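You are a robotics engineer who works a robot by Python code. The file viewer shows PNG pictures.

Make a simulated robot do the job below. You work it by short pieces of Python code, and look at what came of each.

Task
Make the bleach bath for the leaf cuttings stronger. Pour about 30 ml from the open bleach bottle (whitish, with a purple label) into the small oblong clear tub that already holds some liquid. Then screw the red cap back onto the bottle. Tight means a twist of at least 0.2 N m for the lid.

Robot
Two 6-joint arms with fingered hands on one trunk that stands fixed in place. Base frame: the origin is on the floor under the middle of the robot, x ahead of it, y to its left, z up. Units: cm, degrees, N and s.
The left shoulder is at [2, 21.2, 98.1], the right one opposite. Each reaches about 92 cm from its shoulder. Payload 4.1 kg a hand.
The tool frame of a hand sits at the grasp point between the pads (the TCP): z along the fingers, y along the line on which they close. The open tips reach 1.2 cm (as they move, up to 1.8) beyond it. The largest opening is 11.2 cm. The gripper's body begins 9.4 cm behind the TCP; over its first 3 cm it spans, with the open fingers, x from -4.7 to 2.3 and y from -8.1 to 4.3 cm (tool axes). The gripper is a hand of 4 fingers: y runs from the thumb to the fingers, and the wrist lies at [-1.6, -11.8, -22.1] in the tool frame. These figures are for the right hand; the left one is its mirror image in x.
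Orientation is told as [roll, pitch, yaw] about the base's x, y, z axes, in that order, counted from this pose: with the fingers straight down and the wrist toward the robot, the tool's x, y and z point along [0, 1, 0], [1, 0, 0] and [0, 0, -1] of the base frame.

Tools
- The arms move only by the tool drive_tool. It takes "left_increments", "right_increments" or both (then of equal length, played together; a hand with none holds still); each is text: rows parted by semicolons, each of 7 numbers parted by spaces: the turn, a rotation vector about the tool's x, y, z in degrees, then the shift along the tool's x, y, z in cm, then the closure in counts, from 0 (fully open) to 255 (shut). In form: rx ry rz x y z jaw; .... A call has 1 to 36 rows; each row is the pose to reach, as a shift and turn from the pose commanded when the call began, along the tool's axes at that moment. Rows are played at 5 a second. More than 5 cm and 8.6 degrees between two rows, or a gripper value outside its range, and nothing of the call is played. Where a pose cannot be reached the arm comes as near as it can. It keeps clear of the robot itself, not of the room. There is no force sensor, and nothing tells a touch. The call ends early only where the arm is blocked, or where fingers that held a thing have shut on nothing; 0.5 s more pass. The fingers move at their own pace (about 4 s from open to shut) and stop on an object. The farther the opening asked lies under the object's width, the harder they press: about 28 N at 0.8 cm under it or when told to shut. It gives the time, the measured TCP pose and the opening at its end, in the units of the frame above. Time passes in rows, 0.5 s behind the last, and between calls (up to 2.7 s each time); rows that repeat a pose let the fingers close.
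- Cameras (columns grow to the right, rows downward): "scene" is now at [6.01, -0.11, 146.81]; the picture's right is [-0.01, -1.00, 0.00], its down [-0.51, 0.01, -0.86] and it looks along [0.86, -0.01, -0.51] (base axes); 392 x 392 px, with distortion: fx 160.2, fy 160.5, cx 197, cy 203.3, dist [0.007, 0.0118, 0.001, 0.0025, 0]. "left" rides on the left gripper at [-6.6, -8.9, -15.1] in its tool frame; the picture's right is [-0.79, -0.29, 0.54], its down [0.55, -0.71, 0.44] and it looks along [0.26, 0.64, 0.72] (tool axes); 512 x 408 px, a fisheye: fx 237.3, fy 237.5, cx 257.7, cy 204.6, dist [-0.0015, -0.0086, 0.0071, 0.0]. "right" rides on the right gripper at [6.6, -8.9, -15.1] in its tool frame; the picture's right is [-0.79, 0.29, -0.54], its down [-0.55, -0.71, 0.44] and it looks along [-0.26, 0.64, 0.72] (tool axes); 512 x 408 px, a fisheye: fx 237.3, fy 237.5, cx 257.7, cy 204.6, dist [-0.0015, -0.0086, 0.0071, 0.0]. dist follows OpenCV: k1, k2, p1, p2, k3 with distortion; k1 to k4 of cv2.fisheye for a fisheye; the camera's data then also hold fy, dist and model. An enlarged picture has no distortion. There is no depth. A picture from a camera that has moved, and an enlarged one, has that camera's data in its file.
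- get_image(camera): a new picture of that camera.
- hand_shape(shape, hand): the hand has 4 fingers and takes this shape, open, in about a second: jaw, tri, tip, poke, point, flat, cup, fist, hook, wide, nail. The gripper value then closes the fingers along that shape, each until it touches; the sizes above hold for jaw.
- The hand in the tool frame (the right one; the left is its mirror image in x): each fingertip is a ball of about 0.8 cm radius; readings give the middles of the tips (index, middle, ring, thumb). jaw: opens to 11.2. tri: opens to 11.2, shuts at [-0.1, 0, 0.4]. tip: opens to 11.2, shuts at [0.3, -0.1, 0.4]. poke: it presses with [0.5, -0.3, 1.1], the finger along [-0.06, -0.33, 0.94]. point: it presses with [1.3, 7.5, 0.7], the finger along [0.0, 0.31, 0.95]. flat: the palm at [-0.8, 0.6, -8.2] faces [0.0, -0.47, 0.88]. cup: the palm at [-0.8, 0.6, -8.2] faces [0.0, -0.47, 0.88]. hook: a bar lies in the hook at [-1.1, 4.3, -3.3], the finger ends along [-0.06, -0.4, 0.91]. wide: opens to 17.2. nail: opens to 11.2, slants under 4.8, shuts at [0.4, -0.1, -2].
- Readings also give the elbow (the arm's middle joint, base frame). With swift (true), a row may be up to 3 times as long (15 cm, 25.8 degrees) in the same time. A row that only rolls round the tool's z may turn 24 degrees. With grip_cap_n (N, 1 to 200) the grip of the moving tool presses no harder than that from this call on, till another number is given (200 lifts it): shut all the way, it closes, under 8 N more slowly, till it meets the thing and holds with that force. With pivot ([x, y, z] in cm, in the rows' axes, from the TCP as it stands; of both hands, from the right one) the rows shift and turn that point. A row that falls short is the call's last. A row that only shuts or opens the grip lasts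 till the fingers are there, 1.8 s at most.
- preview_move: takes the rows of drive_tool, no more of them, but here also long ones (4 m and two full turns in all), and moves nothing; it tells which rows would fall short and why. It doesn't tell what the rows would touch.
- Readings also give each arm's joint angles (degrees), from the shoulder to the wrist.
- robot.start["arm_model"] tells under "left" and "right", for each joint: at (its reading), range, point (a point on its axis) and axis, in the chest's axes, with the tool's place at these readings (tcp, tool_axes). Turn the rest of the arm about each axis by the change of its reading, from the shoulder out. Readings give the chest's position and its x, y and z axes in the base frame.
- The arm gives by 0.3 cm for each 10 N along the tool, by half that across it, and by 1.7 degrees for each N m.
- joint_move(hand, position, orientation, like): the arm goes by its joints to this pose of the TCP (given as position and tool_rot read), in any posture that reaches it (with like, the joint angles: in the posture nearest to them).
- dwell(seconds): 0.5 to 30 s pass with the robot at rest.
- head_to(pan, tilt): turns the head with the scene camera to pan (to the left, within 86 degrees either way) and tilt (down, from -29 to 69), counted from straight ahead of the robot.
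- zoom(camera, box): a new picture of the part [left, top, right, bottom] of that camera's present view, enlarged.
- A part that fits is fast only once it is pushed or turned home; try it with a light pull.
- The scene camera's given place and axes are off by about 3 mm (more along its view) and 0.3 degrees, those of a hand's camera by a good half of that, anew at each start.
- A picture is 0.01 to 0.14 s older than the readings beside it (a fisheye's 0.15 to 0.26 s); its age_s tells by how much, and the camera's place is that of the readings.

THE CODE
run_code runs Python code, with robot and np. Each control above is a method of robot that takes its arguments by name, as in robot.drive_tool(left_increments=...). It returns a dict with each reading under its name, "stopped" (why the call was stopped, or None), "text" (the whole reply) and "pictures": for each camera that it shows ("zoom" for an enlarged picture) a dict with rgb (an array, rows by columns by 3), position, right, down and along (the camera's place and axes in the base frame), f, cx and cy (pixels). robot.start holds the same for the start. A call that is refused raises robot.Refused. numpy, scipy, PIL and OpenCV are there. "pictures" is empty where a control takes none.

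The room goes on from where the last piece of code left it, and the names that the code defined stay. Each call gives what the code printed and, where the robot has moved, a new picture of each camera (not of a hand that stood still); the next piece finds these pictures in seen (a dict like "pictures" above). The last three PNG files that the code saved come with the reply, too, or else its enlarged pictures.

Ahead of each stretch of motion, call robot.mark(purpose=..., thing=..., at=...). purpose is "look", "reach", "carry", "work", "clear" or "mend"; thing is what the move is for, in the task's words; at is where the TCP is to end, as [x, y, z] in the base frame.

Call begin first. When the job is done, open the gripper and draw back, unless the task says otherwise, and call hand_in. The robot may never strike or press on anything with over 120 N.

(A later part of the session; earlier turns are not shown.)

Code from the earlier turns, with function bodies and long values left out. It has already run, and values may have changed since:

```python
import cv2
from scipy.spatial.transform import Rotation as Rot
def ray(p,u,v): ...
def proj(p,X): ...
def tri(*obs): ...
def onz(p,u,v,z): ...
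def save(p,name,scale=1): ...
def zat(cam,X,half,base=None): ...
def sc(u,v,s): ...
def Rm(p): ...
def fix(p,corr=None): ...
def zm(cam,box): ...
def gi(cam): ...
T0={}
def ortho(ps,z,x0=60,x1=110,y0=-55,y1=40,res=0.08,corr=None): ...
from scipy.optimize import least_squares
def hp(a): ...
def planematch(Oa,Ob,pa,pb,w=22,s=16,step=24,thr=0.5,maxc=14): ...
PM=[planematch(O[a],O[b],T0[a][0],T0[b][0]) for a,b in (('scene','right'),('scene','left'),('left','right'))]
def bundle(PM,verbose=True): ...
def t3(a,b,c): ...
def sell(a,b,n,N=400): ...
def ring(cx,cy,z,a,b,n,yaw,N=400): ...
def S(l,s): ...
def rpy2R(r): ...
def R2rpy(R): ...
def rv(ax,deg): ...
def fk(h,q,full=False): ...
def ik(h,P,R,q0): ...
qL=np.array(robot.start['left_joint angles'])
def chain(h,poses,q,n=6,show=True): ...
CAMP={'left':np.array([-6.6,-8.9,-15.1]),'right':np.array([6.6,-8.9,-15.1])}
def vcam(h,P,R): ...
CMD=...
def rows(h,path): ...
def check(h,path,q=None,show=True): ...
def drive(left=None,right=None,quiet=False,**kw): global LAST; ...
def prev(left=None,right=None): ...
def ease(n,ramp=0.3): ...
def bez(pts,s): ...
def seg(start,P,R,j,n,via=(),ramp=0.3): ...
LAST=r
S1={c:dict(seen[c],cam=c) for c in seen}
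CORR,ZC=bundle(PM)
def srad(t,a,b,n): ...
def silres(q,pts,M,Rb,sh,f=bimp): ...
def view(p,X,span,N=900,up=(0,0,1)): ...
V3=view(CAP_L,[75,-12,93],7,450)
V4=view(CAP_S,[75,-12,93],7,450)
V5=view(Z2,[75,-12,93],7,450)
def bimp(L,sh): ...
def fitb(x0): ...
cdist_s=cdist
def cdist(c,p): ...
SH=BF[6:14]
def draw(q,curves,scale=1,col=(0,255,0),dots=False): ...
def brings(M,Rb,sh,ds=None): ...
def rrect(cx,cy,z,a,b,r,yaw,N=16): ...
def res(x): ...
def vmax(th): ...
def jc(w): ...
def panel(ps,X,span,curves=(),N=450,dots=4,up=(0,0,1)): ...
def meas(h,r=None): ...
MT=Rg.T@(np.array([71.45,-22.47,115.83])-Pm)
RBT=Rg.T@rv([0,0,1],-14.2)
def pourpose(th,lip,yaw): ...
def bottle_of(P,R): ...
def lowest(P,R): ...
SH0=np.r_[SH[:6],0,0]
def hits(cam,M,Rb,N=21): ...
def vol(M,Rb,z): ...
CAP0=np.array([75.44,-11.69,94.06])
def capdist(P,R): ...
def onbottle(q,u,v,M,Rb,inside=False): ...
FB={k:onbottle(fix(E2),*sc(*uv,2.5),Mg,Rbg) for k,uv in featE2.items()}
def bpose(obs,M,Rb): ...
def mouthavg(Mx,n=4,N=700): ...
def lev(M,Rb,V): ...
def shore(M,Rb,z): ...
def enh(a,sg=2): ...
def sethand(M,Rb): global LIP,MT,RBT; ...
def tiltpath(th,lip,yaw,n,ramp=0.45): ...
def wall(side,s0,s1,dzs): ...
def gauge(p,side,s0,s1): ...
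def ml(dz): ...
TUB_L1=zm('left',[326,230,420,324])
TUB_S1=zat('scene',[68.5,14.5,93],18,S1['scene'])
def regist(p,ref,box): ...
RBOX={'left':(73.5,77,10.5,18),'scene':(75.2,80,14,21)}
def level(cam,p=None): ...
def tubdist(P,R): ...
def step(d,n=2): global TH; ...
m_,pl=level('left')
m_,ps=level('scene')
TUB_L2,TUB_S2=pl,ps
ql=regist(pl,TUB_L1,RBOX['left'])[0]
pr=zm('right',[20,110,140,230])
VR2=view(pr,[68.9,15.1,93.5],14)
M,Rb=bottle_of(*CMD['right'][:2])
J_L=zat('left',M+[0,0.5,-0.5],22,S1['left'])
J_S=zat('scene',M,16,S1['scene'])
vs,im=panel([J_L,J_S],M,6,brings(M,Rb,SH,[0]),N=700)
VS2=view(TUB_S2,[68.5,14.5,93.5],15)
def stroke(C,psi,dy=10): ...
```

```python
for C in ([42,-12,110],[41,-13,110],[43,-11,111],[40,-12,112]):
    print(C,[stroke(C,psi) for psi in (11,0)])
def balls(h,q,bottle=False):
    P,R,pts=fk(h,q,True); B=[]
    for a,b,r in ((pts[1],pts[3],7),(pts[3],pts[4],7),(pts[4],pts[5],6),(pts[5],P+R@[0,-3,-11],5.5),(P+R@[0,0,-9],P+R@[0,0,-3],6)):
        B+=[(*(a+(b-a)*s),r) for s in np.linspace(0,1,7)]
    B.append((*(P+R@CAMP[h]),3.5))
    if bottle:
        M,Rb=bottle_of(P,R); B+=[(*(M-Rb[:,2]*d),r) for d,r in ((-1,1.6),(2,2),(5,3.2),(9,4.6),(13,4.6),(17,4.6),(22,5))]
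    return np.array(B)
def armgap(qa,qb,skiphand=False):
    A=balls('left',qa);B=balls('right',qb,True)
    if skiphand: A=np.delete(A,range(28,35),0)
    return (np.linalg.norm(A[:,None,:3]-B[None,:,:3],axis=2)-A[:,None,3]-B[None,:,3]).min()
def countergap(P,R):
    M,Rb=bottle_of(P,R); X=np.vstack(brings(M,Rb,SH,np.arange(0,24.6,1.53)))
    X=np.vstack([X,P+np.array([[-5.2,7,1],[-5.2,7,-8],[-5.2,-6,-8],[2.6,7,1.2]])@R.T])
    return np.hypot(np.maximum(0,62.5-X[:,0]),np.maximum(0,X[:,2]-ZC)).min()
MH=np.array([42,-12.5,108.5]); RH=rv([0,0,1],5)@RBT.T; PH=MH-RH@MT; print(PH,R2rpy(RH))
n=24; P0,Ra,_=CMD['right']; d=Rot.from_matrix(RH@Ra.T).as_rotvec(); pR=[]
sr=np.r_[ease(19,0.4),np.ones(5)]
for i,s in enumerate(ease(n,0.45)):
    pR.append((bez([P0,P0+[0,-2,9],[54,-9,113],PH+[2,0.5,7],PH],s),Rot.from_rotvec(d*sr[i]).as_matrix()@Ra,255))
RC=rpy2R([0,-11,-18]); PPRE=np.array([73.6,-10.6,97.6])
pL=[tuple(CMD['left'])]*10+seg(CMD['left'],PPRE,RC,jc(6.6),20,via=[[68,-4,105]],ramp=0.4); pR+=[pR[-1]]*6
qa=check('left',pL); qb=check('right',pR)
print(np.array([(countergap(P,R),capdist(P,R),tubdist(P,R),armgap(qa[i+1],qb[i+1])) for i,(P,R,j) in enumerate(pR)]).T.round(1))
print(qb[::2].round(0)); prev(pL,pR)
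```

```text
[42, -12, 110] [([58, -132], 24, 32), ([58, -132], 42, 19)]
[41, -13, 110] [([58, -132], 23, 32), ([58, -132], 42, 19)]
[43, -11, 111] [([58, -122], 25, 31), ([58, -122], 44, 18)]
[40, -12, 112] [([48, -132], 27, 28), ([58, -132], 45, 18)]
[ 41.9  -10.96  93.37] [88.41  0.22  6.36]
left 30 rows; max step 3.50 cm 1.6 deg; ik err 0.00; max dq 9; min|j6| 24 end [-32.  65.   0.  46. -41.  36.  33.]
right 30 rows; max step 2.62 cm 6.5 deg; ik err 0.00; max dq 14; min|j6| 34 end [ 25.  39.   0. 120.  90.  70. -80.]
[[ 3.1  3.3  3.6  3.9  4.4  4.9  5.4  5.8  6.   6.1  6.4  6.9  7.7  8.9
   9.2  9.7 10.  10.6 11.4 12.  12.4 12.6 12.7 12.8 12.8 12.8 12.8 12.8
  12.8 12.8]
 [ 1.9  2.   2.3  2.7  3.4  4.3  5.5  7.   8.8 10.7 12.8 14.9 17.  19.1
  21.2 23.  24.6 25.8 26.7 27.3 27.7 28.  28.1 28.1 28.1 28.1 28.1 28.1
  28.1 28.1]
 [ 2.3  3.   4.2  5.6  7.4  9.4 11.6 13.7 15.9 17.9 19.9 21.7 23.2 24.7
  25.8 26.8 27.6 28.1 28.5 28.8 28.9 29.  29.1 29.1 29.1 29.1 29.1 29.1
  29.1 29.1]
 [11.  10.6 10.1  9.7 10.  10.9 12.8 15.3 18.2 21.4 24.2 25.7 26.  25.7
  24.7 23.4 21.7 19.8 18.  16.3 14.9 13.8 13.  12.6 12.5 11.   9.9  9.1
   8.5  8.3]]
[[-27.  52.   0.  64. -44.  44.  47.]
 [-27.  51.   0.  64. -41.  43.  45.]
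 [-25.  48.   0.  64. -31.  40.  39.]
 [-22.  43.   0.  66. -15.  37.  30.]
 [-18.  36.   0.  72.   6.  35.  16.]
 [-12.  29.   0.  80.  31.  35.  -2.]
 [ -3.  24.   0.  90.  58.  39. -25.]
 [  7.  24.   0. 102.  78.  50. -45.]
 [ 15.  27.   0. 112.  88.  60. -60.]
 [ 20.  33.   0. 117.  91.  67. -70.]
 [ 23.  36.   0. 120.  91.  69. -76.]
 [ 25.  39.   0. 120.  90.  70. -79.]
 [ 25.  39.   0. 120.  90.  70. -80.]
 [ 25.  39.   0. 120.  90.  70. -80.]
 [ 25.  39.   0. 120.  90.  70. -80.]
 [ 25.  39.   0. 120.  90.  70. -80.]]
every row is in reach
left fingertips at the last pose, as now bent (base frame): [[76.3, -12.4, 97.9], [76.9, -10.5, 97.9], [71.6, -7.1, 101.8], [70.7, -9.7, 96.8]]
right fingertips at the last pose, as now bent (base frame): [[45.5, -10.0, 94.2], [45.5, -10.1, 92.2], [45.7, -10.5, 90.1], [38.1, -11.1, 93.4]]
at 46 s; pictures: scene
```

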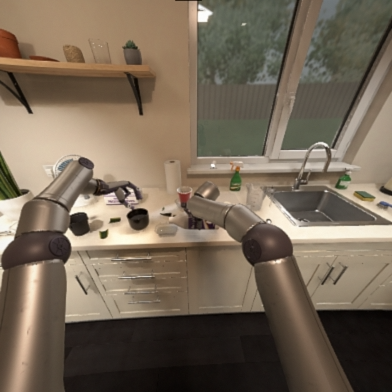

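```python
robot.mark(purpose='carry',thing='bleach bottle',at=PH.tolist())
r=drive(pL,pR); print(r['left_fingertips'],r['right_fingertips'])
K_L=zat('left',CAP0-[0,0,0.5],48); K_S=zat('scene',CAP0,16,S1['scene'])
def capr(T,Rc=np.eye(3),ds=(0.1,2.7)):
    t=np.linspace(0,2*np.pi,120,endpoint=False); return [T+np.stack([1.74*np.cos(t),1.74*np.sin(t),np.full(120,-d)],1)@Rc.T for d in ds]+[np.array([T]*4)]
def tips(h,r=None):
    r=r or LAST; P,R=meas(h,r); return P+np.array(r[h+'_fingertips'])@R.T
vsK,im=panel([K_L,K_S],CAP0,9,capr(CAP0)+[np.repeat(tips('left'),4,0)],N=700); save(im,'a1.png')
M,Rb=bottle_of(PH,RH)
N_S=zat('scene',M-[0,0,11],44,S1['scene']); N_R=zat('right',M-[0,0,1],34); N_Rf=gi('right')
save(draw(fix(N_S),brings(M,Rb,SH),2.5,dots=4),'a2.png')
vsN,im=panel([N_R],M,8,brings(M,Rb,SH),N=700); vsN2,im2=panel([N_Rf],M-[0,0,12],30,brings(M,Rb,SH),N=700); save(np.hstack([im,im2]),'a3.png')
```

```text
t 51.9 left cmd [ 73.6 -10.6  97.6] [  0. -11. -18.] is [73.79, -10.57, 97.7] [-0.2, -11.0, -18.1] w 6.47
t 51.9 right cmd [ 41.9  -10.96  93.37] [88.41  0.22  6.36] is [41.89, -11.05, 93.4] [88.6, 0.4, 6.2] w 5.34
[[-1.07, 4.11, 0.46], [1.12, 4.13, 0.36], [2.67, -2.12, -4.53], [0.04, -4.24, 0.31]] [[0.94, 3.59, 0.42], [-1.17, 3.68, 0.41], [-3.19, 3.82, 0.16], [0.07, -3.96, 0.26]]
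at 52 s; pictures: scene, right, left, a1.png, a2.png, a3.png
```

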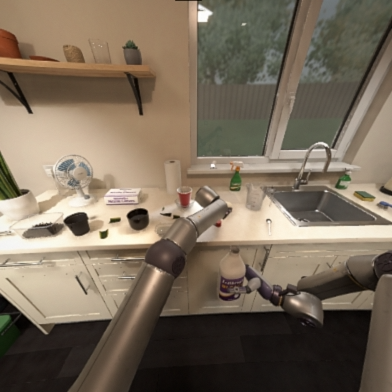

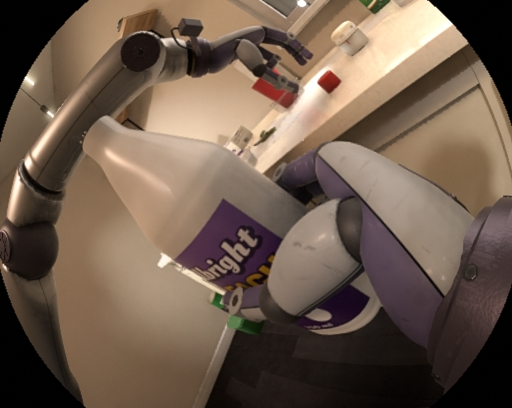

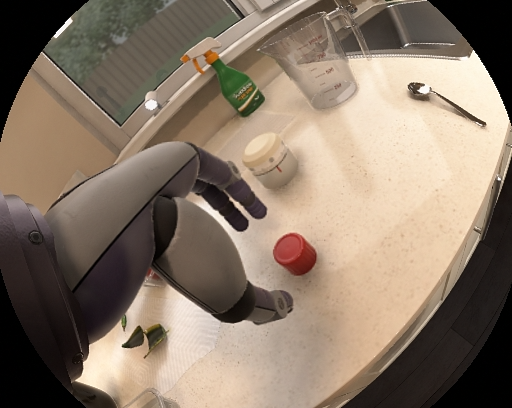

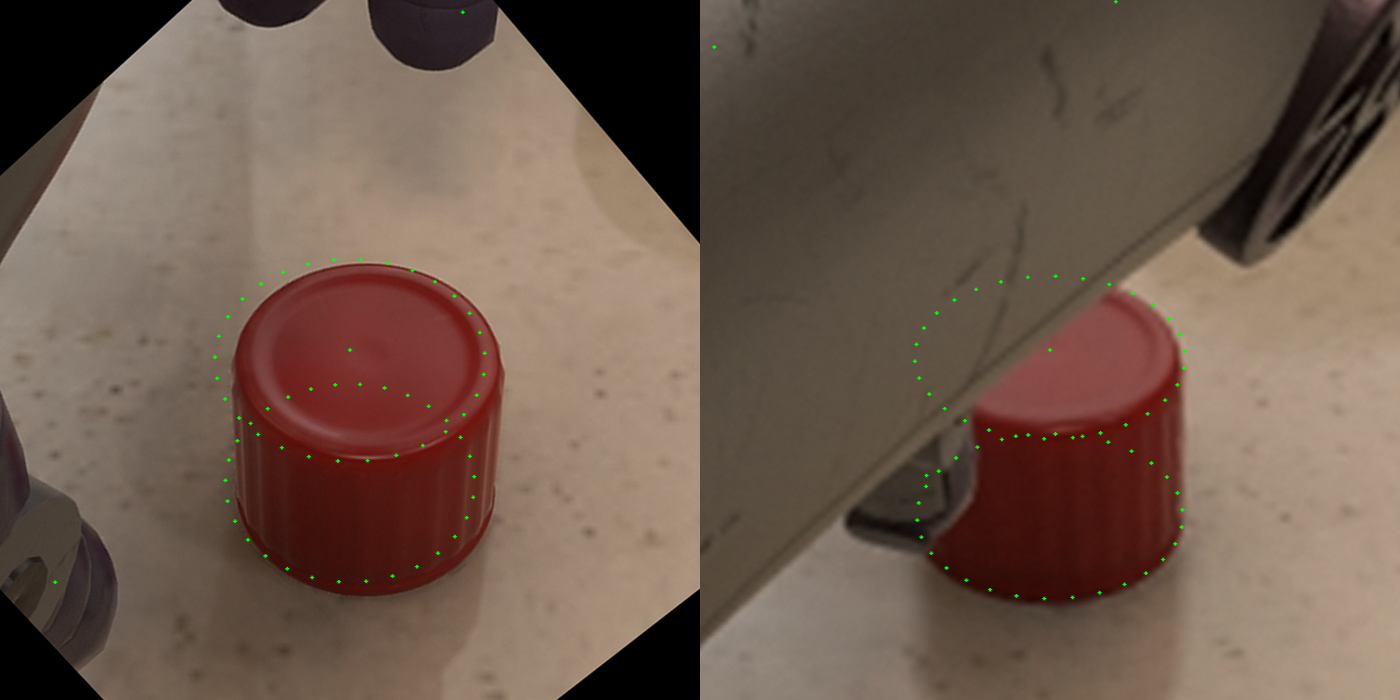

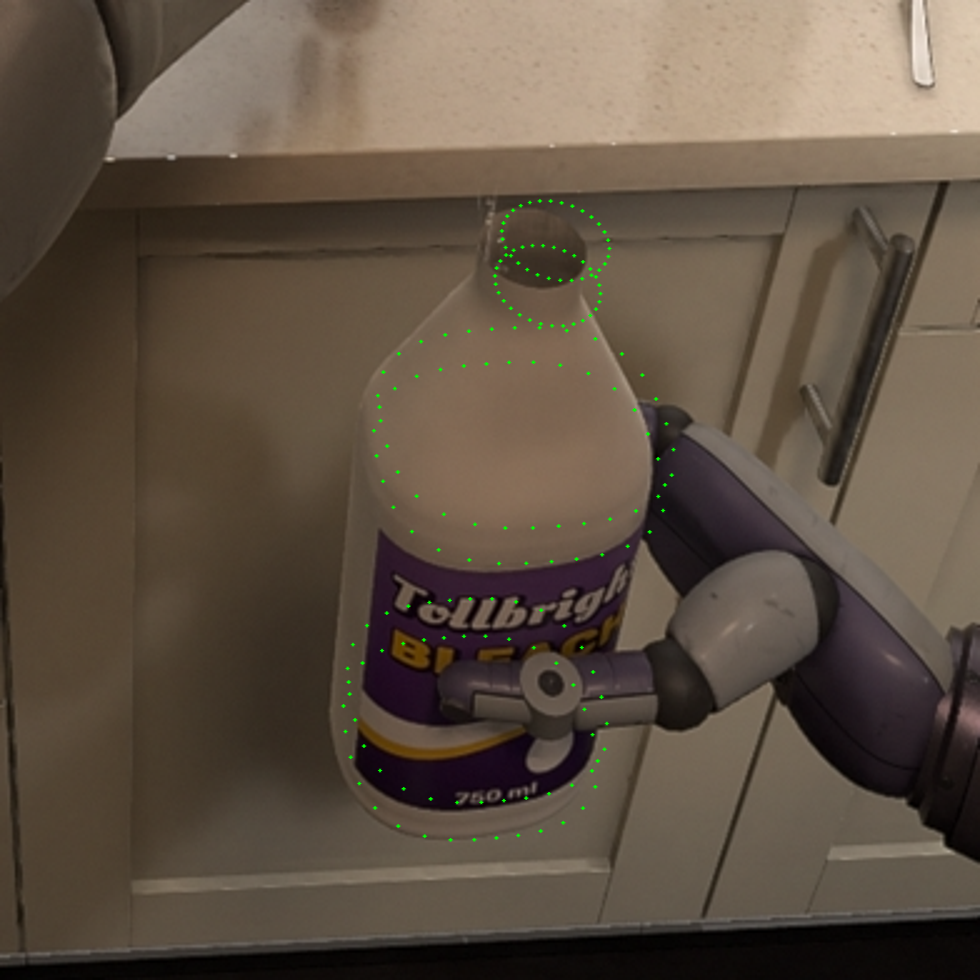

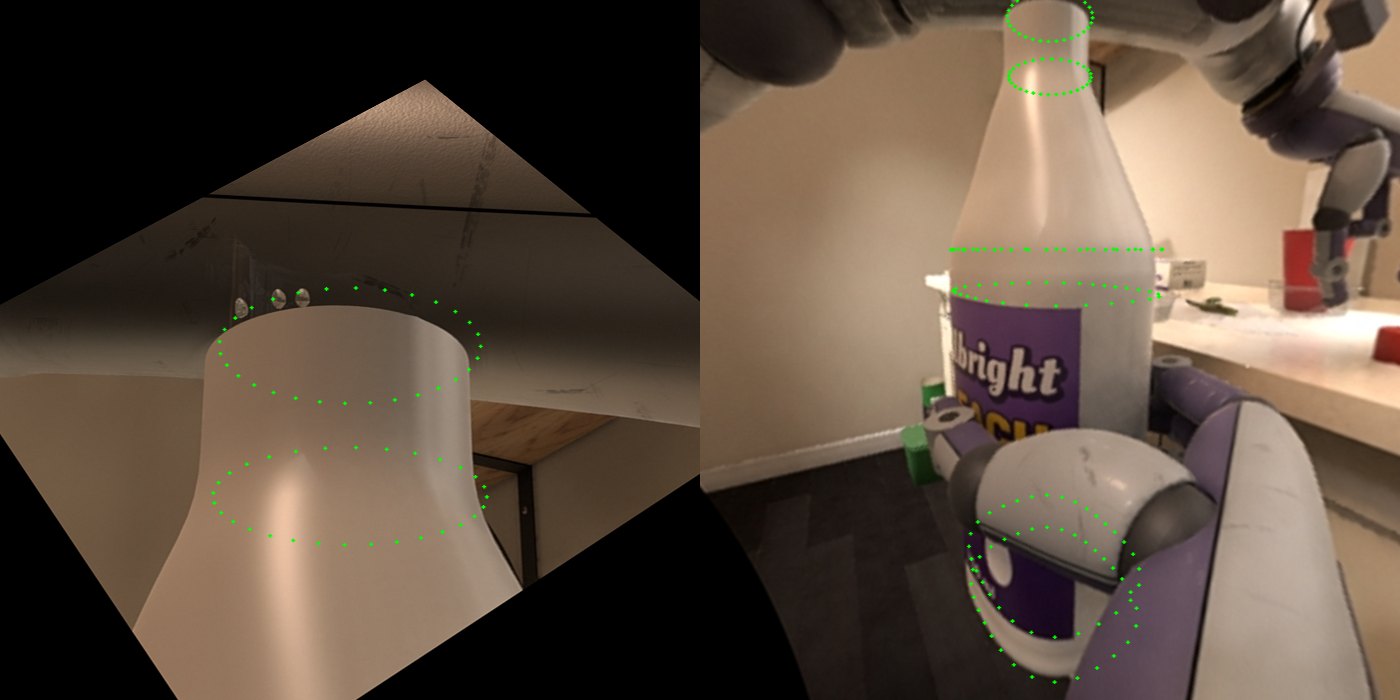

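```python
S2={c:dict(seen[c],cam=c) for c in seen}
TL2=[zat('left',X,62,S2['left']) for X in ([70,-16,91.4],[79,-21,91.4],[72,-27,91.4])]
OL2=ortho(TL2,ZC); OS0=ortho(T0['scene'],ZC); OR0=ortho(T0['right'],ZC)
PM2=PM+[planematch(OR0,OL2,T0['right'][0],TL2[0],s=14,step=16,thr=0.45,maxc=20)]
print(len(PM2[-1][2])); CORR2,ZC2=bundle(PM2)
K_L2=zm('left',[215,180,365,330]); K_R=zat('right',[74,-11,96],40,S2['right'])
def ballring(q,X,r=0.8):
    t=np.linspace(0,2*np.pi,80,endpoint=False); d=X-q['position']; d/=np.linalg.norm(d); a=np.cross(d,[0,0,1]); a/=np.linalg.norm(a); b=np.cross(d,a)
    return X+r*(np.cos(t)[:,None]*a+np.sin(t)[:,None]*b)
CORR1=CORR
for i,cc in enumerate((CORR1,CORR2)):
    CORR=cc; ims=[]
    for p in (K_L2,K_R,K_S):
        v=view(p,[74,-11,96],12,560); ims.append(draw(v,capr(CAP0)+[ballring(v,X) for X in tips('left')[[0,1,3]]],1,dots=4))
    save(np.hstack(ims),f'a{i+1}.png')
```

```text
104
scene right 269 0.021
scene left 288 0.024
left right 206 0.022
scene left 230 0.045
right left 104 0.022
[-0.18 -0.19 -0.07 -0.52  0.39 -0.25  0.15  0.1   0.28  0.01  0.59 -0.23
 -0.12 -0.11  0.31 -0.35  0.36 -0.19 90.84] 
 [0.05 0.06 0.04 0.11 0.09 0.13 0.03 0.03 0.05 0.09 0.08 0.1  0.05 0.06
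 0.06 0.1  0.11 0.1  0.06]
at 52 s; pictures: a1.png, a2.png
```

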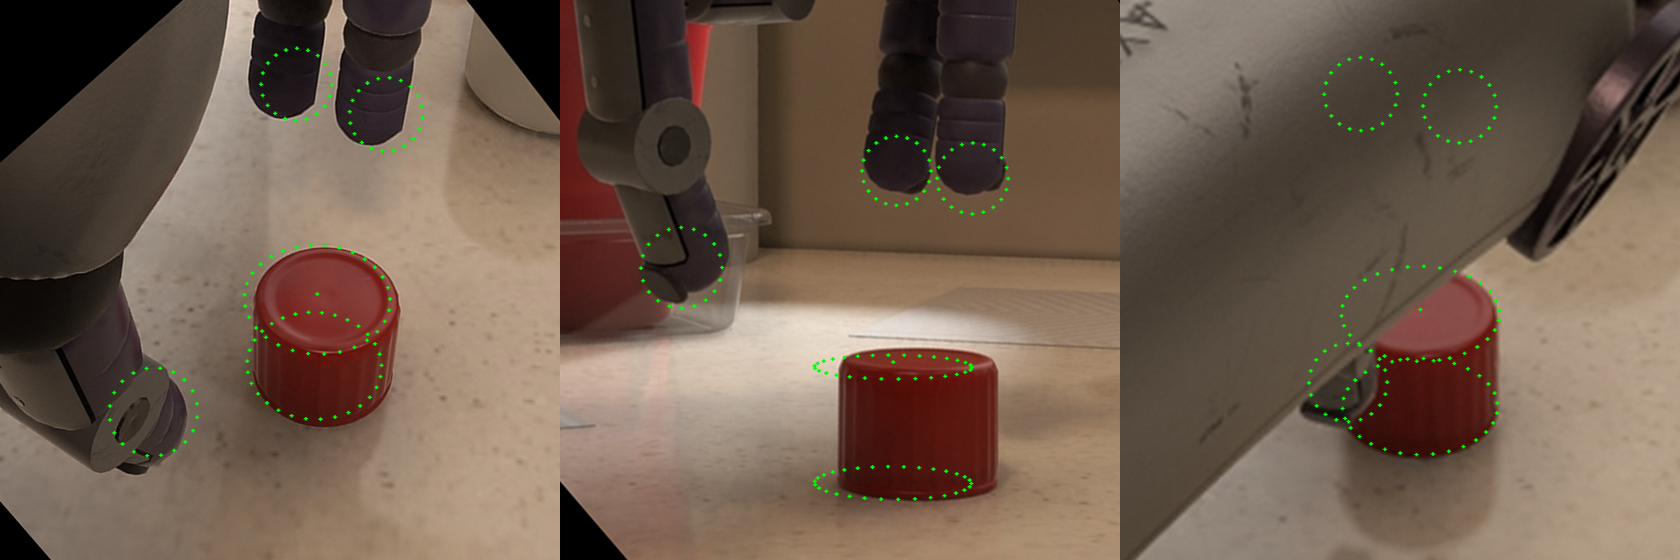

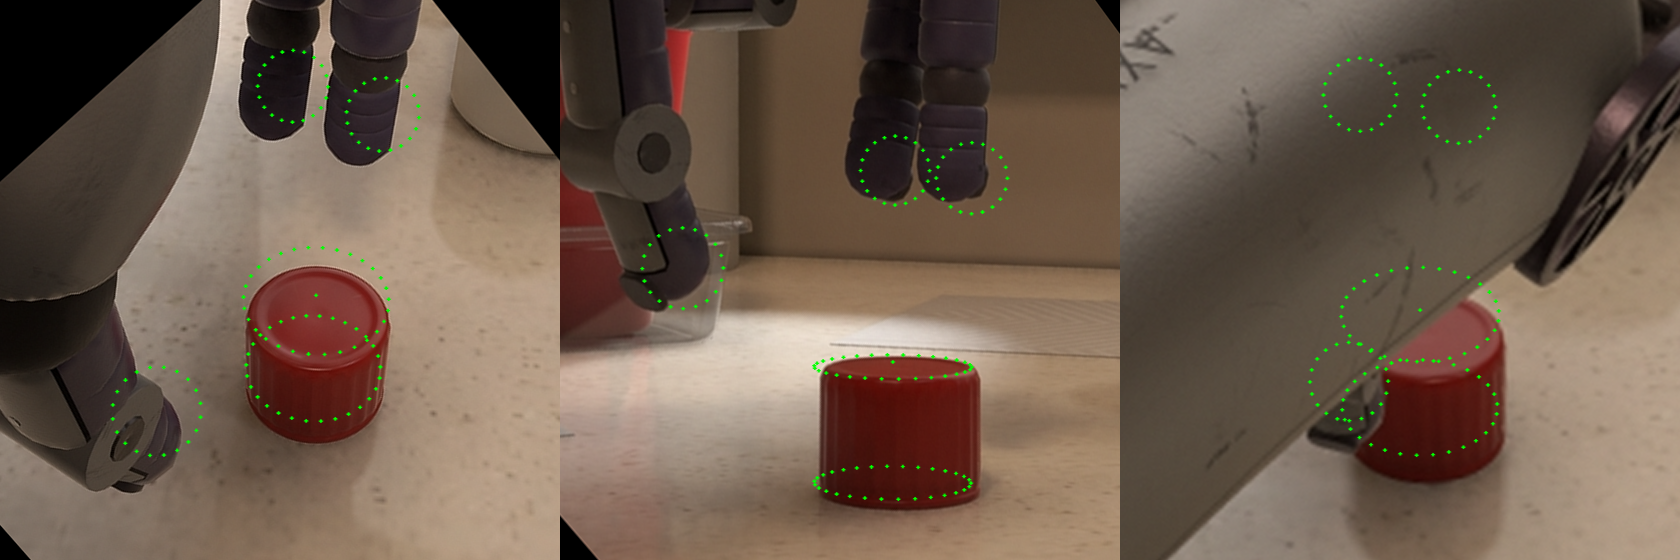

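```python
CORR=CORR1
RC=rpy2R([0,-11.5,-18]); PC=np.array([75.35,-12.1,93.15])
p=seg(CMD['left'],PC,RC,jc(5.2),6,via=[[75.3,-12.1,96]],ramp=0.45)
p=[(P,R,jc(w)) for (P,R,_),w in zip(p,[6.6,6.6,6.3,5.9,5.4,5.0])]+[(PC,RC,255)]
check('left',p); prev(left=p)
robot.mark(purpose='reach',thing='red cap',at=PC.tolist())
r=drive(left=p); print(r['left_fingertips'])
K_L3=zm('left',[200,200,320,320]); K_R3=zat('right',[75.4,-12,93.5],26,S2['right']); ims=[]
CAPL=np.array([75.5,-12.1,93.95])
for p_ in (K_L3,K_R3):
    v=view(p_,CAPL,9,700); ims.append(draw(v,capr(CAPL)+[ballring(v,X) for X in tips('left')[[0,1,3]]],1,dots=4))
save(np.hstack(ims),'a1.png')
```

```text
left 7 rows; max step 1.23 cm 0.1 deg; ik err 0.00; max dq 5; min|j6| 35 end [-31.  73.   0.  38. -41.  35.  32.]
every row is in reach
left fingertips at the last pose, as now bent (base frame): [[79.0, -14.3, 93.7], [79.6, -12.4, 93.7], [73.3, -8.6, 97.3], [71.5, -10.9, 92.1]]
t 55.2 left cmd [ 75.35 -12.1   93.15] [ -0.  -11.5 -18. ] is [75.39, -12.13, 93.26] [-0.3, -11.3, -18.1] w 2.53
[[-0.78, 2.11, 0.43], [1.08, 2.14, 0.38], [2.7, -2.42, -5.51], [-0.06, -2.24, 0.34]]
at 55 s; pictures: scene, left, a1.png
```

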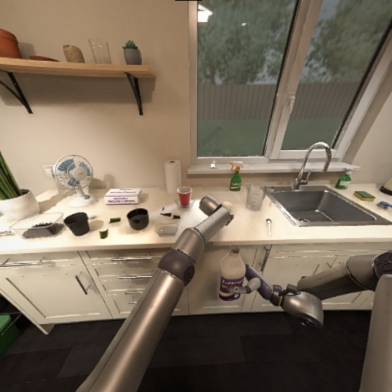

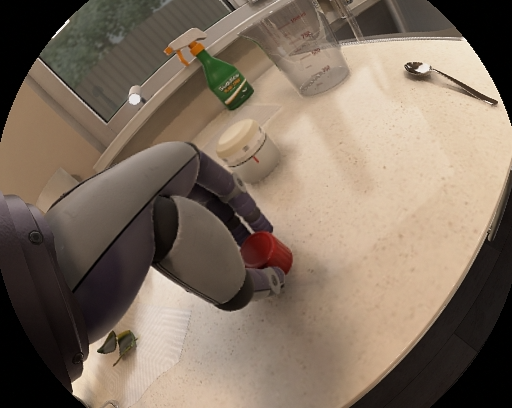

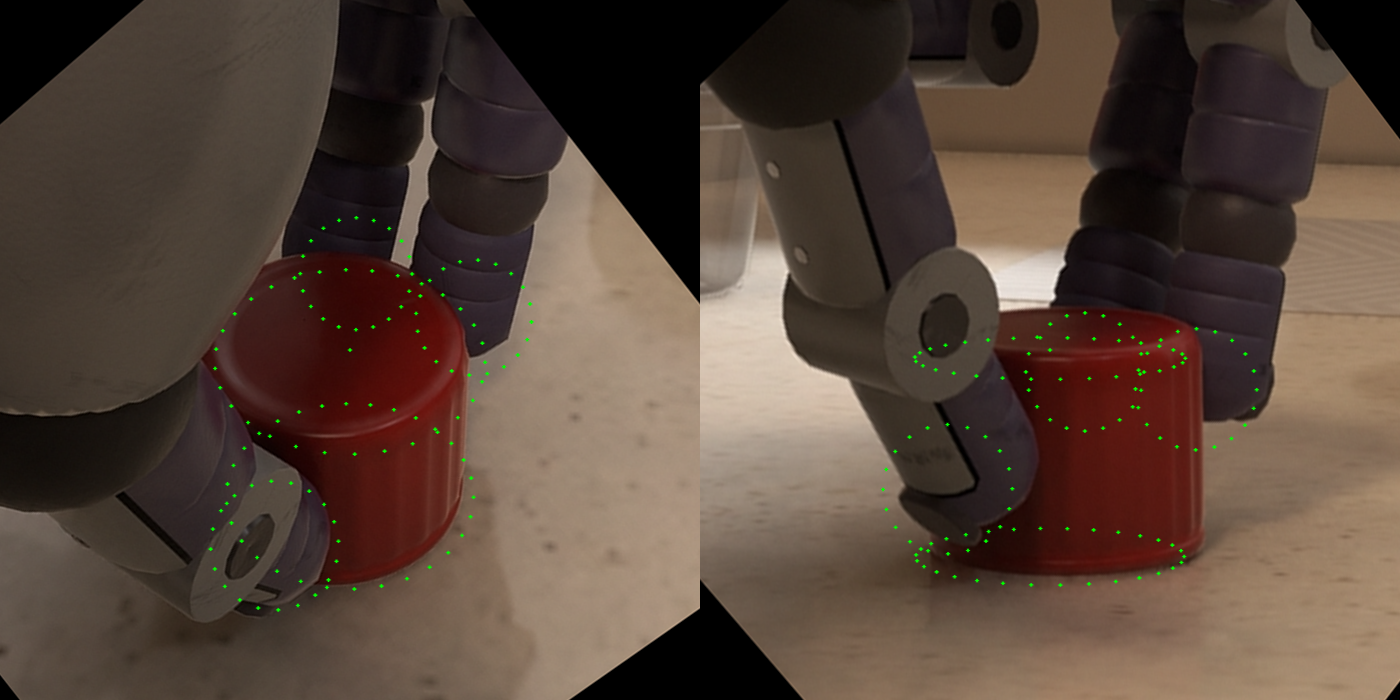

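```python
def bpose2(obs,sils,M,Rb):
    def res(x):
        R2=Rot.from_rotvec(np.radians(x[3:])).as_matrix()@Rb; out=[]
        for L,q,u,v in obs:
            o,d=ray(q,u,v); out.append(np.cross(d,M+x[:3]+R2@L-o)/(0.03 if not L.any() else 0.1))
        for q,pts in sils: out.append(silres(q,pts,M+x[:3],R2,SH0)/0.1)
        return np.concatenate(out+[x[3:]/5])
    s=least_squares(res,np.zeros(6),diff_step=None); return M+s.x[:3],Rot.from_rotvec(np.radians(s.x[3:])).as_matrix()@Rb,s.fun
M,Rb=bottle_of(PH,RH); q=fix(N_S)
M3,Rb3,f=bpose2([(np.zeros(3),q,*sc(534,248,2.5)),(np.zeros(3),vsN[0],337,361),(FB['seven'],q,*sc(457,794,2.5)),(FB['T'],q,*sc(394,578,2.5))],
 [(q,S([(331,720),(597,745),(352,470),(648,500),(340,600),(622,630)],2.5)),(vsN2[0],[(251,290),(257,390),(452,290),(446,420),(268,560),(428,600)])],M,Rb)
print(M3,Rb3[:,2]*57.3,Rot.from_matrix(Rb3).as_rotvec(degrees=True),f)
PSI=9.5
RS=rpy2R([0,-PSI,55]); PA=M3+[0,0,5.9]
n=24; P0,Ra,_=CMD['left']; pL=[]
for i,s in enumerate(ease(n,0.35)):
    u=np.clip((i+1-3)/(n-3),0,1); sr=0.5-0.5*np.cos(np.pi*u)
    pL.append((bez([P0,P0+[-2,0.7,7],[62,-8,115],PA+[4,1,5],PA],s),rpy2R([0,-11.5+(11.5-PSI)*sr,-18+73*sr]),255))
qa=check('left',pL); qr=np.array(LAST['right_joint angles'])
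print(np.array([armgap(q_,qr) for q_ in qa]).round(1)); print(np.array([armgap(q_,qr,True) for q_ in qa]).round(1)); print(qa[::2].round(0)); prev(left=pL)
```

```text
[ 41.96 -12.01 108.4 ] [ 0.02  0.22 57.3 ] [-0.22  0.04  7.47] [-3.29 -4.45 -1.68 -5.    0.63  3.53 -0.3  -1.49  0.12 -0.51 -2.1   0.02
 -0.18  1.05  0.97 -0.69  0.77  0.49 -1.39 -1.23  0.36  1.24 -1.33 -1.71
 -0.04  0.01  0.49]
left 24 rows; max step 3.02 cm 5.5 deg; ik err 0.00; max dq 7; min|j6| 35 end [-65.  55.   0.  51. -51. 113. 111.]
[ 5.2  5.7  5.9  6.2  6.7  7.3  7.9  8.6  9.3 10.1 11.  10.8 10.6  9.
  7.3  5.8  4.6  3.6  2.8  2.1  1.5  1.   0.6  0.3  0.2]
[ 5.2  5.7  5.9  6.2  6.7  7.3  7.9  8.6  9.3 10.1 11.  10.8 10.6 10.2
  9.9  9.8  9.9  9.9  9.9  9.8  9.6  9.3  9.   8.8  8.7]
[[-31.  75.   0.  34. -38.  38.  28.]
 [-31.  72.   0.  39. -41.  36.  32.]
 [-32.  69.   0.  43. -42.  36.  34.]
 [-34.  63.   0.  51. -48.  37.  43.]
 [-37.  56.   0.  59. -55.  42.  56.]
 [-42.  51.   0.  64. -59.  51.  67.]
 [-47.  48.   0.  65. -60.  64.  76.]
 [-53.  47.   0.  63. -59.  77.  84.]
 [-58.  49.   0.  59. -58.  91.  92.]
 [-62.  51.   0.  56. -55. 102.  99.]
 [-64.  53.   0.  53. -53. 109. 105.]
 [-65.  54.   0.  52. -52. 112. 110.]
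 [-65.  55.   0.  51. -51. 113. 111.]]
every row is in reach
left fingertips at the last pose, as now bent (base frame): [[43.9, -10.7, 114.3], [42.3, -9.7, 114.4], [37.9, -13.2, 119.5], [40.9, -13.8, 113.8]]
at 55 s; pictures: scene
```

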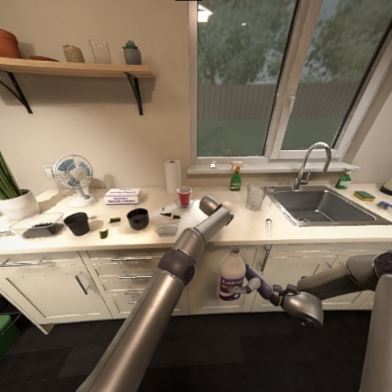

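```python
pL=[]
for i,s in enumerate(ease(n,0.35)):
    u=np.clip((i+1-3)/(n-3),0,1); sr=0.5-0.5*np.cos(np.pi*u)
    pL.append((bez([P0,P0+[-2,0.7,7],[62,-8,115],PA+[4,1,4],PA],s),rpy2R([0,-11.5+(11.5-PSI)*sr,-18+68*sr]),255))
check('left',pL)
robot.mark(purpose='carry',thing='red cap',at=PA.tolist())
r=drive(left=pL); print(r['left_fingertips'],r['right_position'],r['right_tool_rot'])
def trio(X,hl=56,hr=50,hs=18):
    out=[]
    for cam,h in (('left',hl),('right',hr),('scene',hs)):
        base=S1['scene'] if cam=='scene' else vcam(cam,*meas(cam))
        out.append(zat(cam,X,h,base))
    return out
X=M3+[0,0,2.6]; Q=trio(X)
vs,im=panel(Q,X,11,(),N=600); save(im,'a1.png')
vs,im=panel(Q,X,11,brings(M3,Rb3,SH,[0])+capr(PA+[0,0,0.85]),N=600); save(im,'a2.png')
print([v['position'] for v in vs])
```

```text
left 24 rows; max step 2.99 cm 5.1 deg; ik err 0.00; max dq 7; min|j6| 35 end [-65.  51.   0.  58. -51. 108. 110.]
t 60.3 left cmd [ 41.96 -12.01 114.3 ] [ 0.  -9.5 50. ] is [41.89, -12.18, 114.47] [-0.2, -9.5, 49.8] w 2.36
[[-0.76, 1.94, 0.51], [1.08, 2.14, 0.38], [2.68, -2.54, -6.25], [0.01, -2.24, 0.29]] [41.89, -11.05, 93.39] [88.6, 0.4, 6.2]
[array([ 39.31, -25.09, 128.31]), array([ 34.62, -26.77, 100.62]), array([  5.94,   0.05, 146.96])]
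at 60 s; pictures: scene, left, a1.png, a2.png
```

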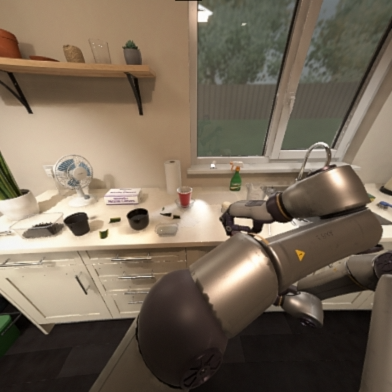

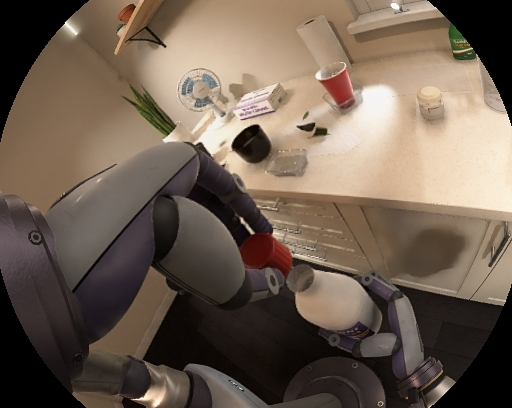

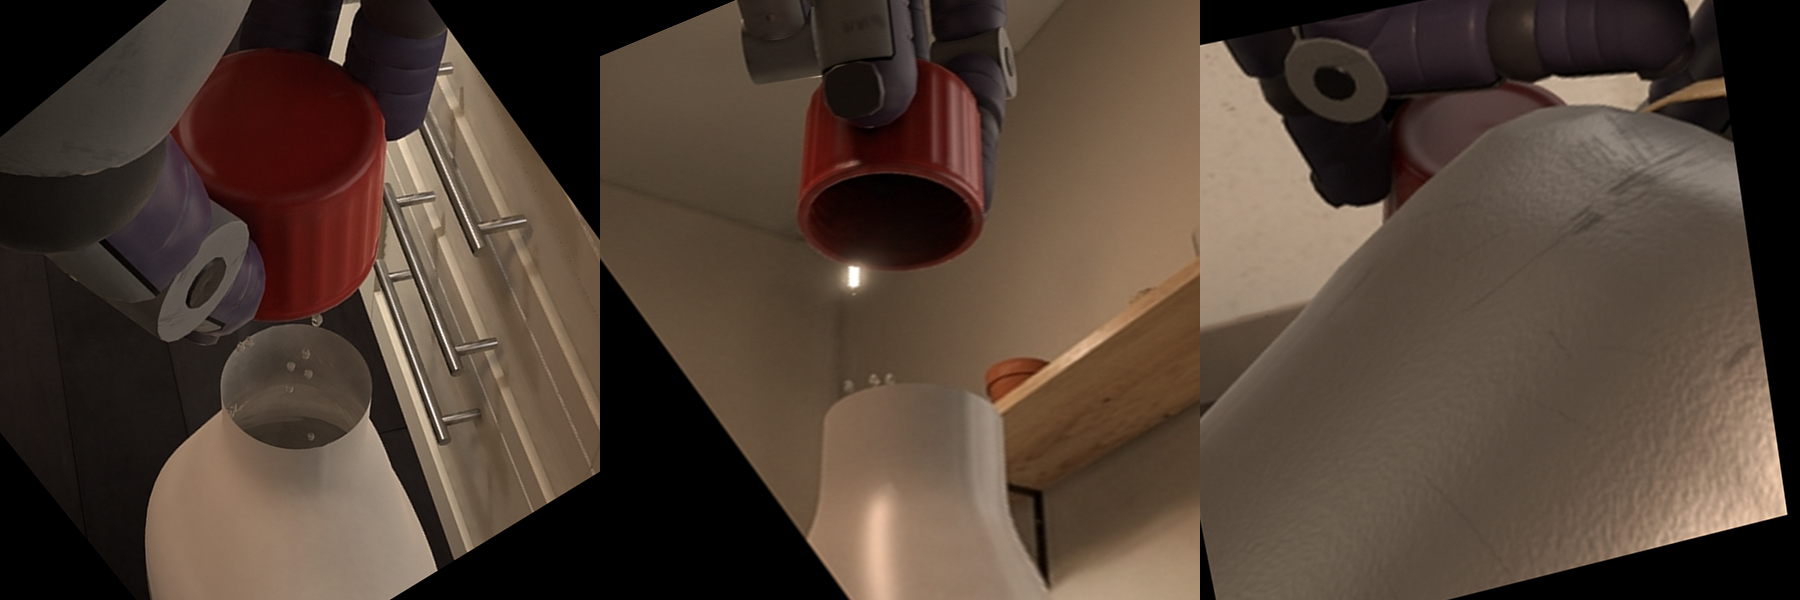

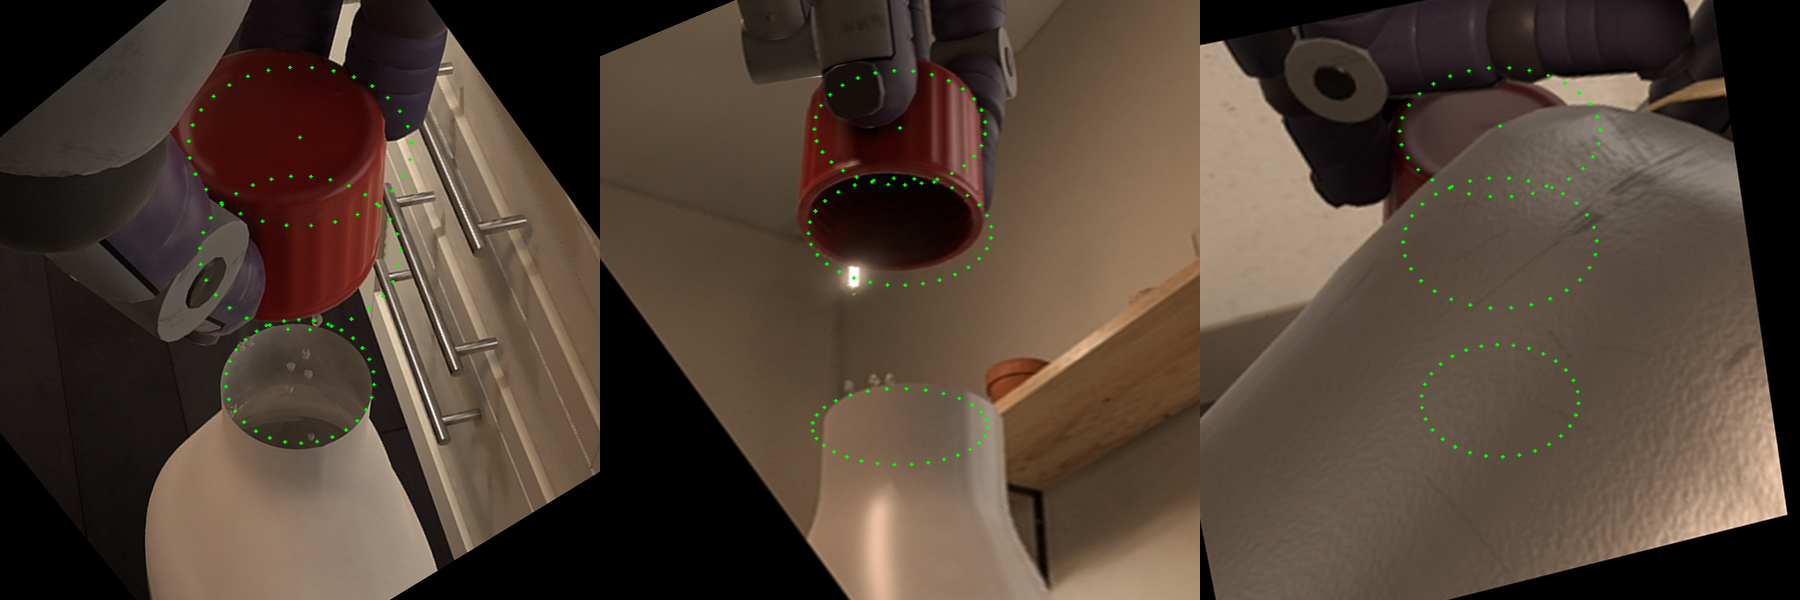

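```python
from scipy.spatial import ConvexHull
from scipy.ndimage import map_coordinates
def axR(tx,ty):
    z=np.array([np.tan(np.radians(tx)),np.tan(np.radians(ty)),1]); z/=np.linalg.norm(z); x=np.cross([0,1,0],z); x/=np.linalg.norm(x); return np.stack([x,np.cross(z,x),z],1)
def circ(C,Rc,r,h=0,N=72):
    t=np.linspace(0,2*np.pi,N,endpoint=False); return C+np.stack([r*np.cos(t),r*np.sin(t),np.full(N,h)],1)@Rc.T
def capsil(q,B,Rc,dim):
    r,H,e,rt=dim; prof=[(r-0.03,0),(r,0.08)]+[(rt-e+e*np.cos(a),H-e+e*np.sin(a)) for a in np.linspace(0,np.pi/2,5)]
    uv=proj(q,np.vstack([circ(B,Rc,a,h) for a,h in prof])); return uv[ConvexHull(uv).vertices]
def redcont(v,thr=0.5):
    a=cv2.GaussianBlur(v['rgb'].astype(np.float32),(0,0),1.0); m=(((a[...,0]-a[...,1])/(a[...,0]+6)>thr)&(a[...,0]>25)).astype(np.uint8)
    m=cv2.morphologyEx(m,cv2.MORPH_CLOSE,np.ones((7,7),np.uint8))
    c=max(cv2.findContours(m,cv2.RETR_EXTERNAL,cv2.CHAIN_APPROX_NONE)[0],key=cv2.contourArea)[:,0].astype(float)
    hull=c[ConvexHull(c).vertices]; c=c[::8]; return c[np.abs(cdist_s(hull,c))<1.5]
# cap size from when it stood on the counter
cv_=[V3,V4,V5,view(K_L,CAP0,7,600),view(K_R,CAP0,7,600)]; cp=[redcont(v,0.4) for v in cv_]
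def res(x):
    out=[]
    for i,(v,c) in enumerate(zip(cv_,cp)):
        B=CAP0-[0,0,2.7]+x[4+2*i]*v['right']+x[5+2*i]*v['down']; out.append(cdist_s(capsil(v,B,np.eye(3),x[:4]),c)*7/len(v['rgb']))
    return np.concatenate(out)
s=least_squares(res,np.r_[1.76,2.7,0.25,1.74,np.zeros(10)],loss='soft_l1',f_scale=0.02); DIM=s.x[:4]; print(s.x,np.median(np.abs(s.fun)))
WL=view(Q[0],X+[0,0,0.7],9,900); WR=view(Q[1],X+[0,0,0.7],9,900)
ims=[]
for v in (WL,WR):
    im=v['rgb'].copy()
    for u,w in redcont(v): cv2.circle(im,(int(u),int(w)),1,(0,255,0),-1)
    ims.append(im)
save(ims[0],'a1.png');save(ims[1],'a2.png')
```

```text
[ 1.76  2.79  0.19  1.71  0.    0.09 -0.03  0.11 -0.06  0.08  0.23  0.15
  0.56  0.03] 0.013795394567510423
at 60 s; pictures: a1.png, a2.png
```

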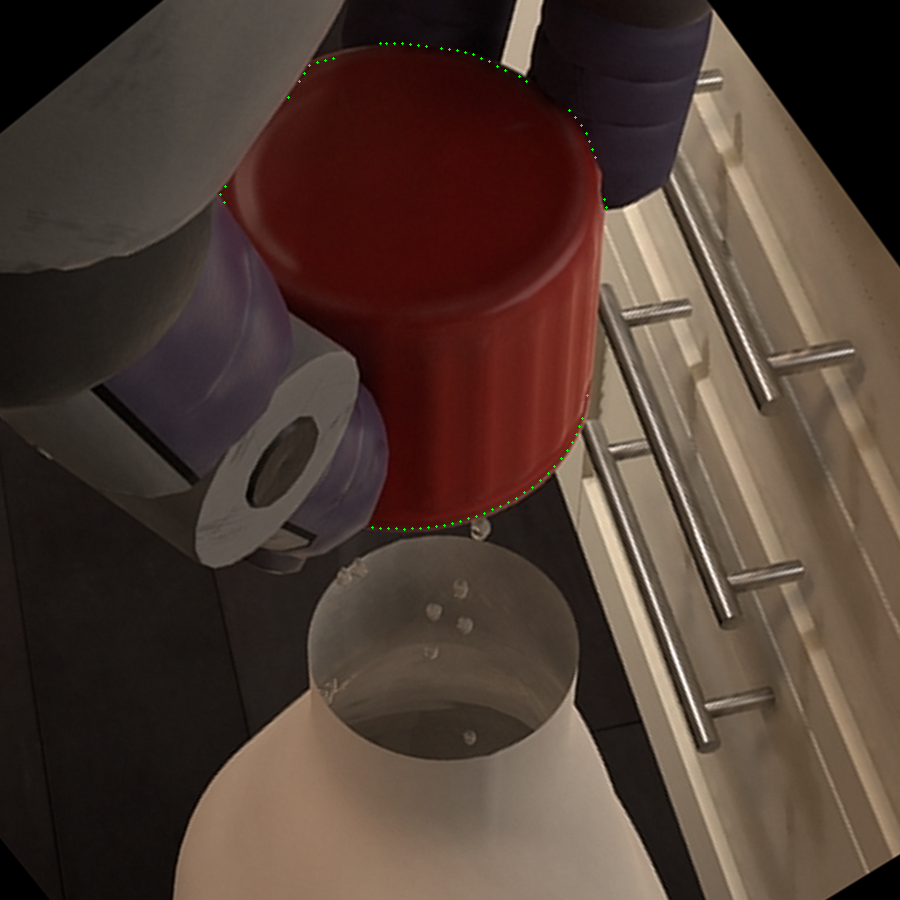

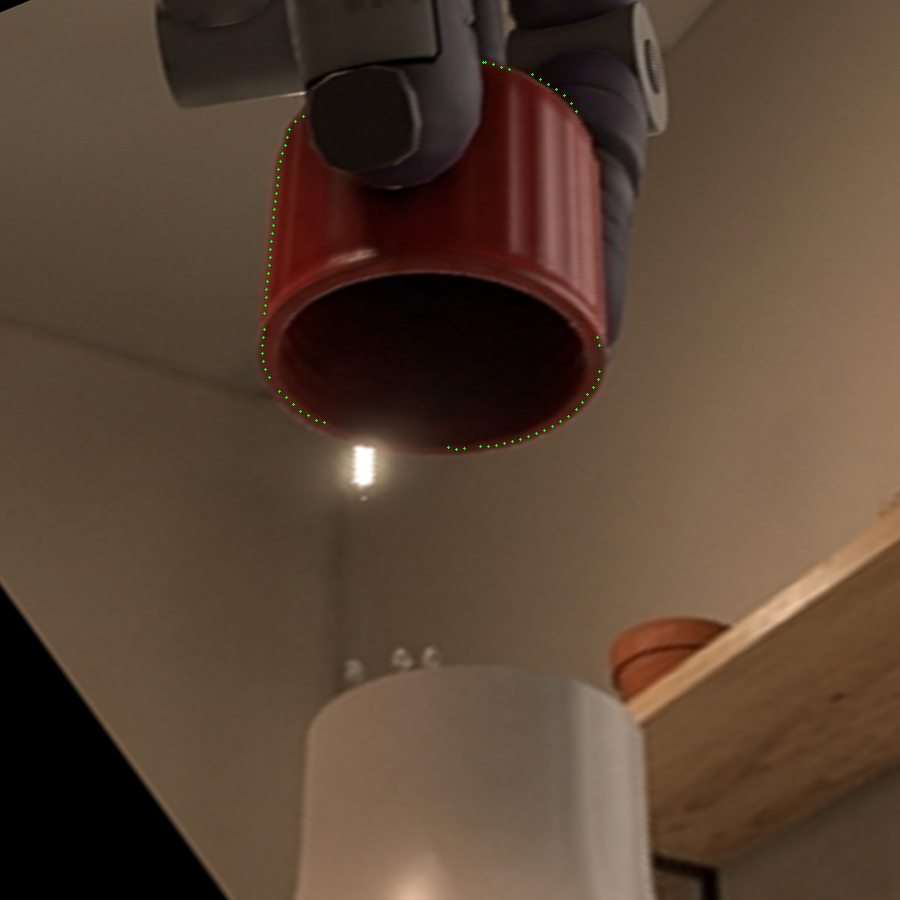

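```python
cL=np.array([(325,61),(380,43),(430,45),(480,57),(526,80),(570,110),(595,157),(604,215),(599,280),(592,360),(586,415),(565,458),(530,492),(480,517),(420,528),(375,528)],float)
cR=np.array([(288,132),(279,175),(271,250),(263,325),(263,360),(280,393),(325,425),(400,449),(460,454),(520,443),(565,422),(598,385),(607,350),(604,270),(599,190),(594,145),(575,110),(540,79),(490,63)],float)
mL=np.array([(308,648),(318,600),(380,549),(440,535),(500,545),(555,583),(579,648),(565,698),(520,741),(450,759),(385,748),(335,714)],float)
mR=np.array([(308,733),(330,703),(380,677),(470,663),(560,674),(615,698),(642,728)],float)
nR=np.array([(306,765),(303,820),(645,765),(648,820)],float)
DIM=np.array([1.76,2.79,0.19,1.72])
def res(x):
    Mx=x[0:3]; B=x[3:6]; Rc=axR(*x[6:8]); ql=dict(WL,position=WL['position']+x[8:11]); rm=x[11]
    hull=proj(WR,np.vstack([circ(Mx,np.eye(3),rm),circ(Mx,np.eye(3),rm,-1.5)])); hull=hull[ConvexHull(hull).vertices]
    return np.r_[cdist_s(capsil(ql,B,Rc,DIM),cL),cdist_s(capsil(WR,B,Rc,DIM),cR),cdist_s(proj(ql,circ(Mx,np.eye(3),rm)),mL),cdist_s(hull,np.vstack([mR,nR])),x[8:11]/0.25,(rm-1.5)/0.02]
s=least_squares(res,np.r_[M3,M3+[0,0,4.1],0,0,0,0,0,1.5]); print(s.x,np.std(s.fun)); print(np.sqrt(np.diag(np.linalg.inv(s.jac.T@s.jac)))*1.5)
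MX=s.x[:3]; BX=s.x[3:6]; RCX=axR(*s.x[6:8]); print('cap bottom - mouth',BX-MX,'tilt',s.x[6:8])
save(np.hstack([draw(dict(WL,position=WL['position']+s.x[8:11]),[circ(BX,RCX,1.76),circ(BX,RCX,1.68,2.72),circ(MX,np.eye(3),s.x[11])],dots=2),draw(WR,[circ(BX,RCX,1.76),circ(BX,RCX,1.68,2.72),circ(MX,np.eye(3),s.x[11])],dots=2)]),'a1.png')
BL=zm('left',[275,250,395,370]); vb=view(BL,MX-[0,0,9],18,800); vb['position']=vb['position']+s.x[8:11]
save(draw(vb,brings(MX,Rb3,SH),dots=3),'a2.png')
```

```text
[ 42.08 -12.27 108.4   41.78 -12.01 112.66  -0.37  -3.45   0.24  -0.03
  -0.19   1.5 ] 1.35606984011133
[0.02 0.03 0.02 0.02 0.03 0.02 0.38 0.74 0.02 0.04 0.04 0.  ]
cap bottom - mouth [-0.3   0.27  4.26] tilt [-0.37 -3.45]
at 60 s; pictures: a1.png, a2.png
```

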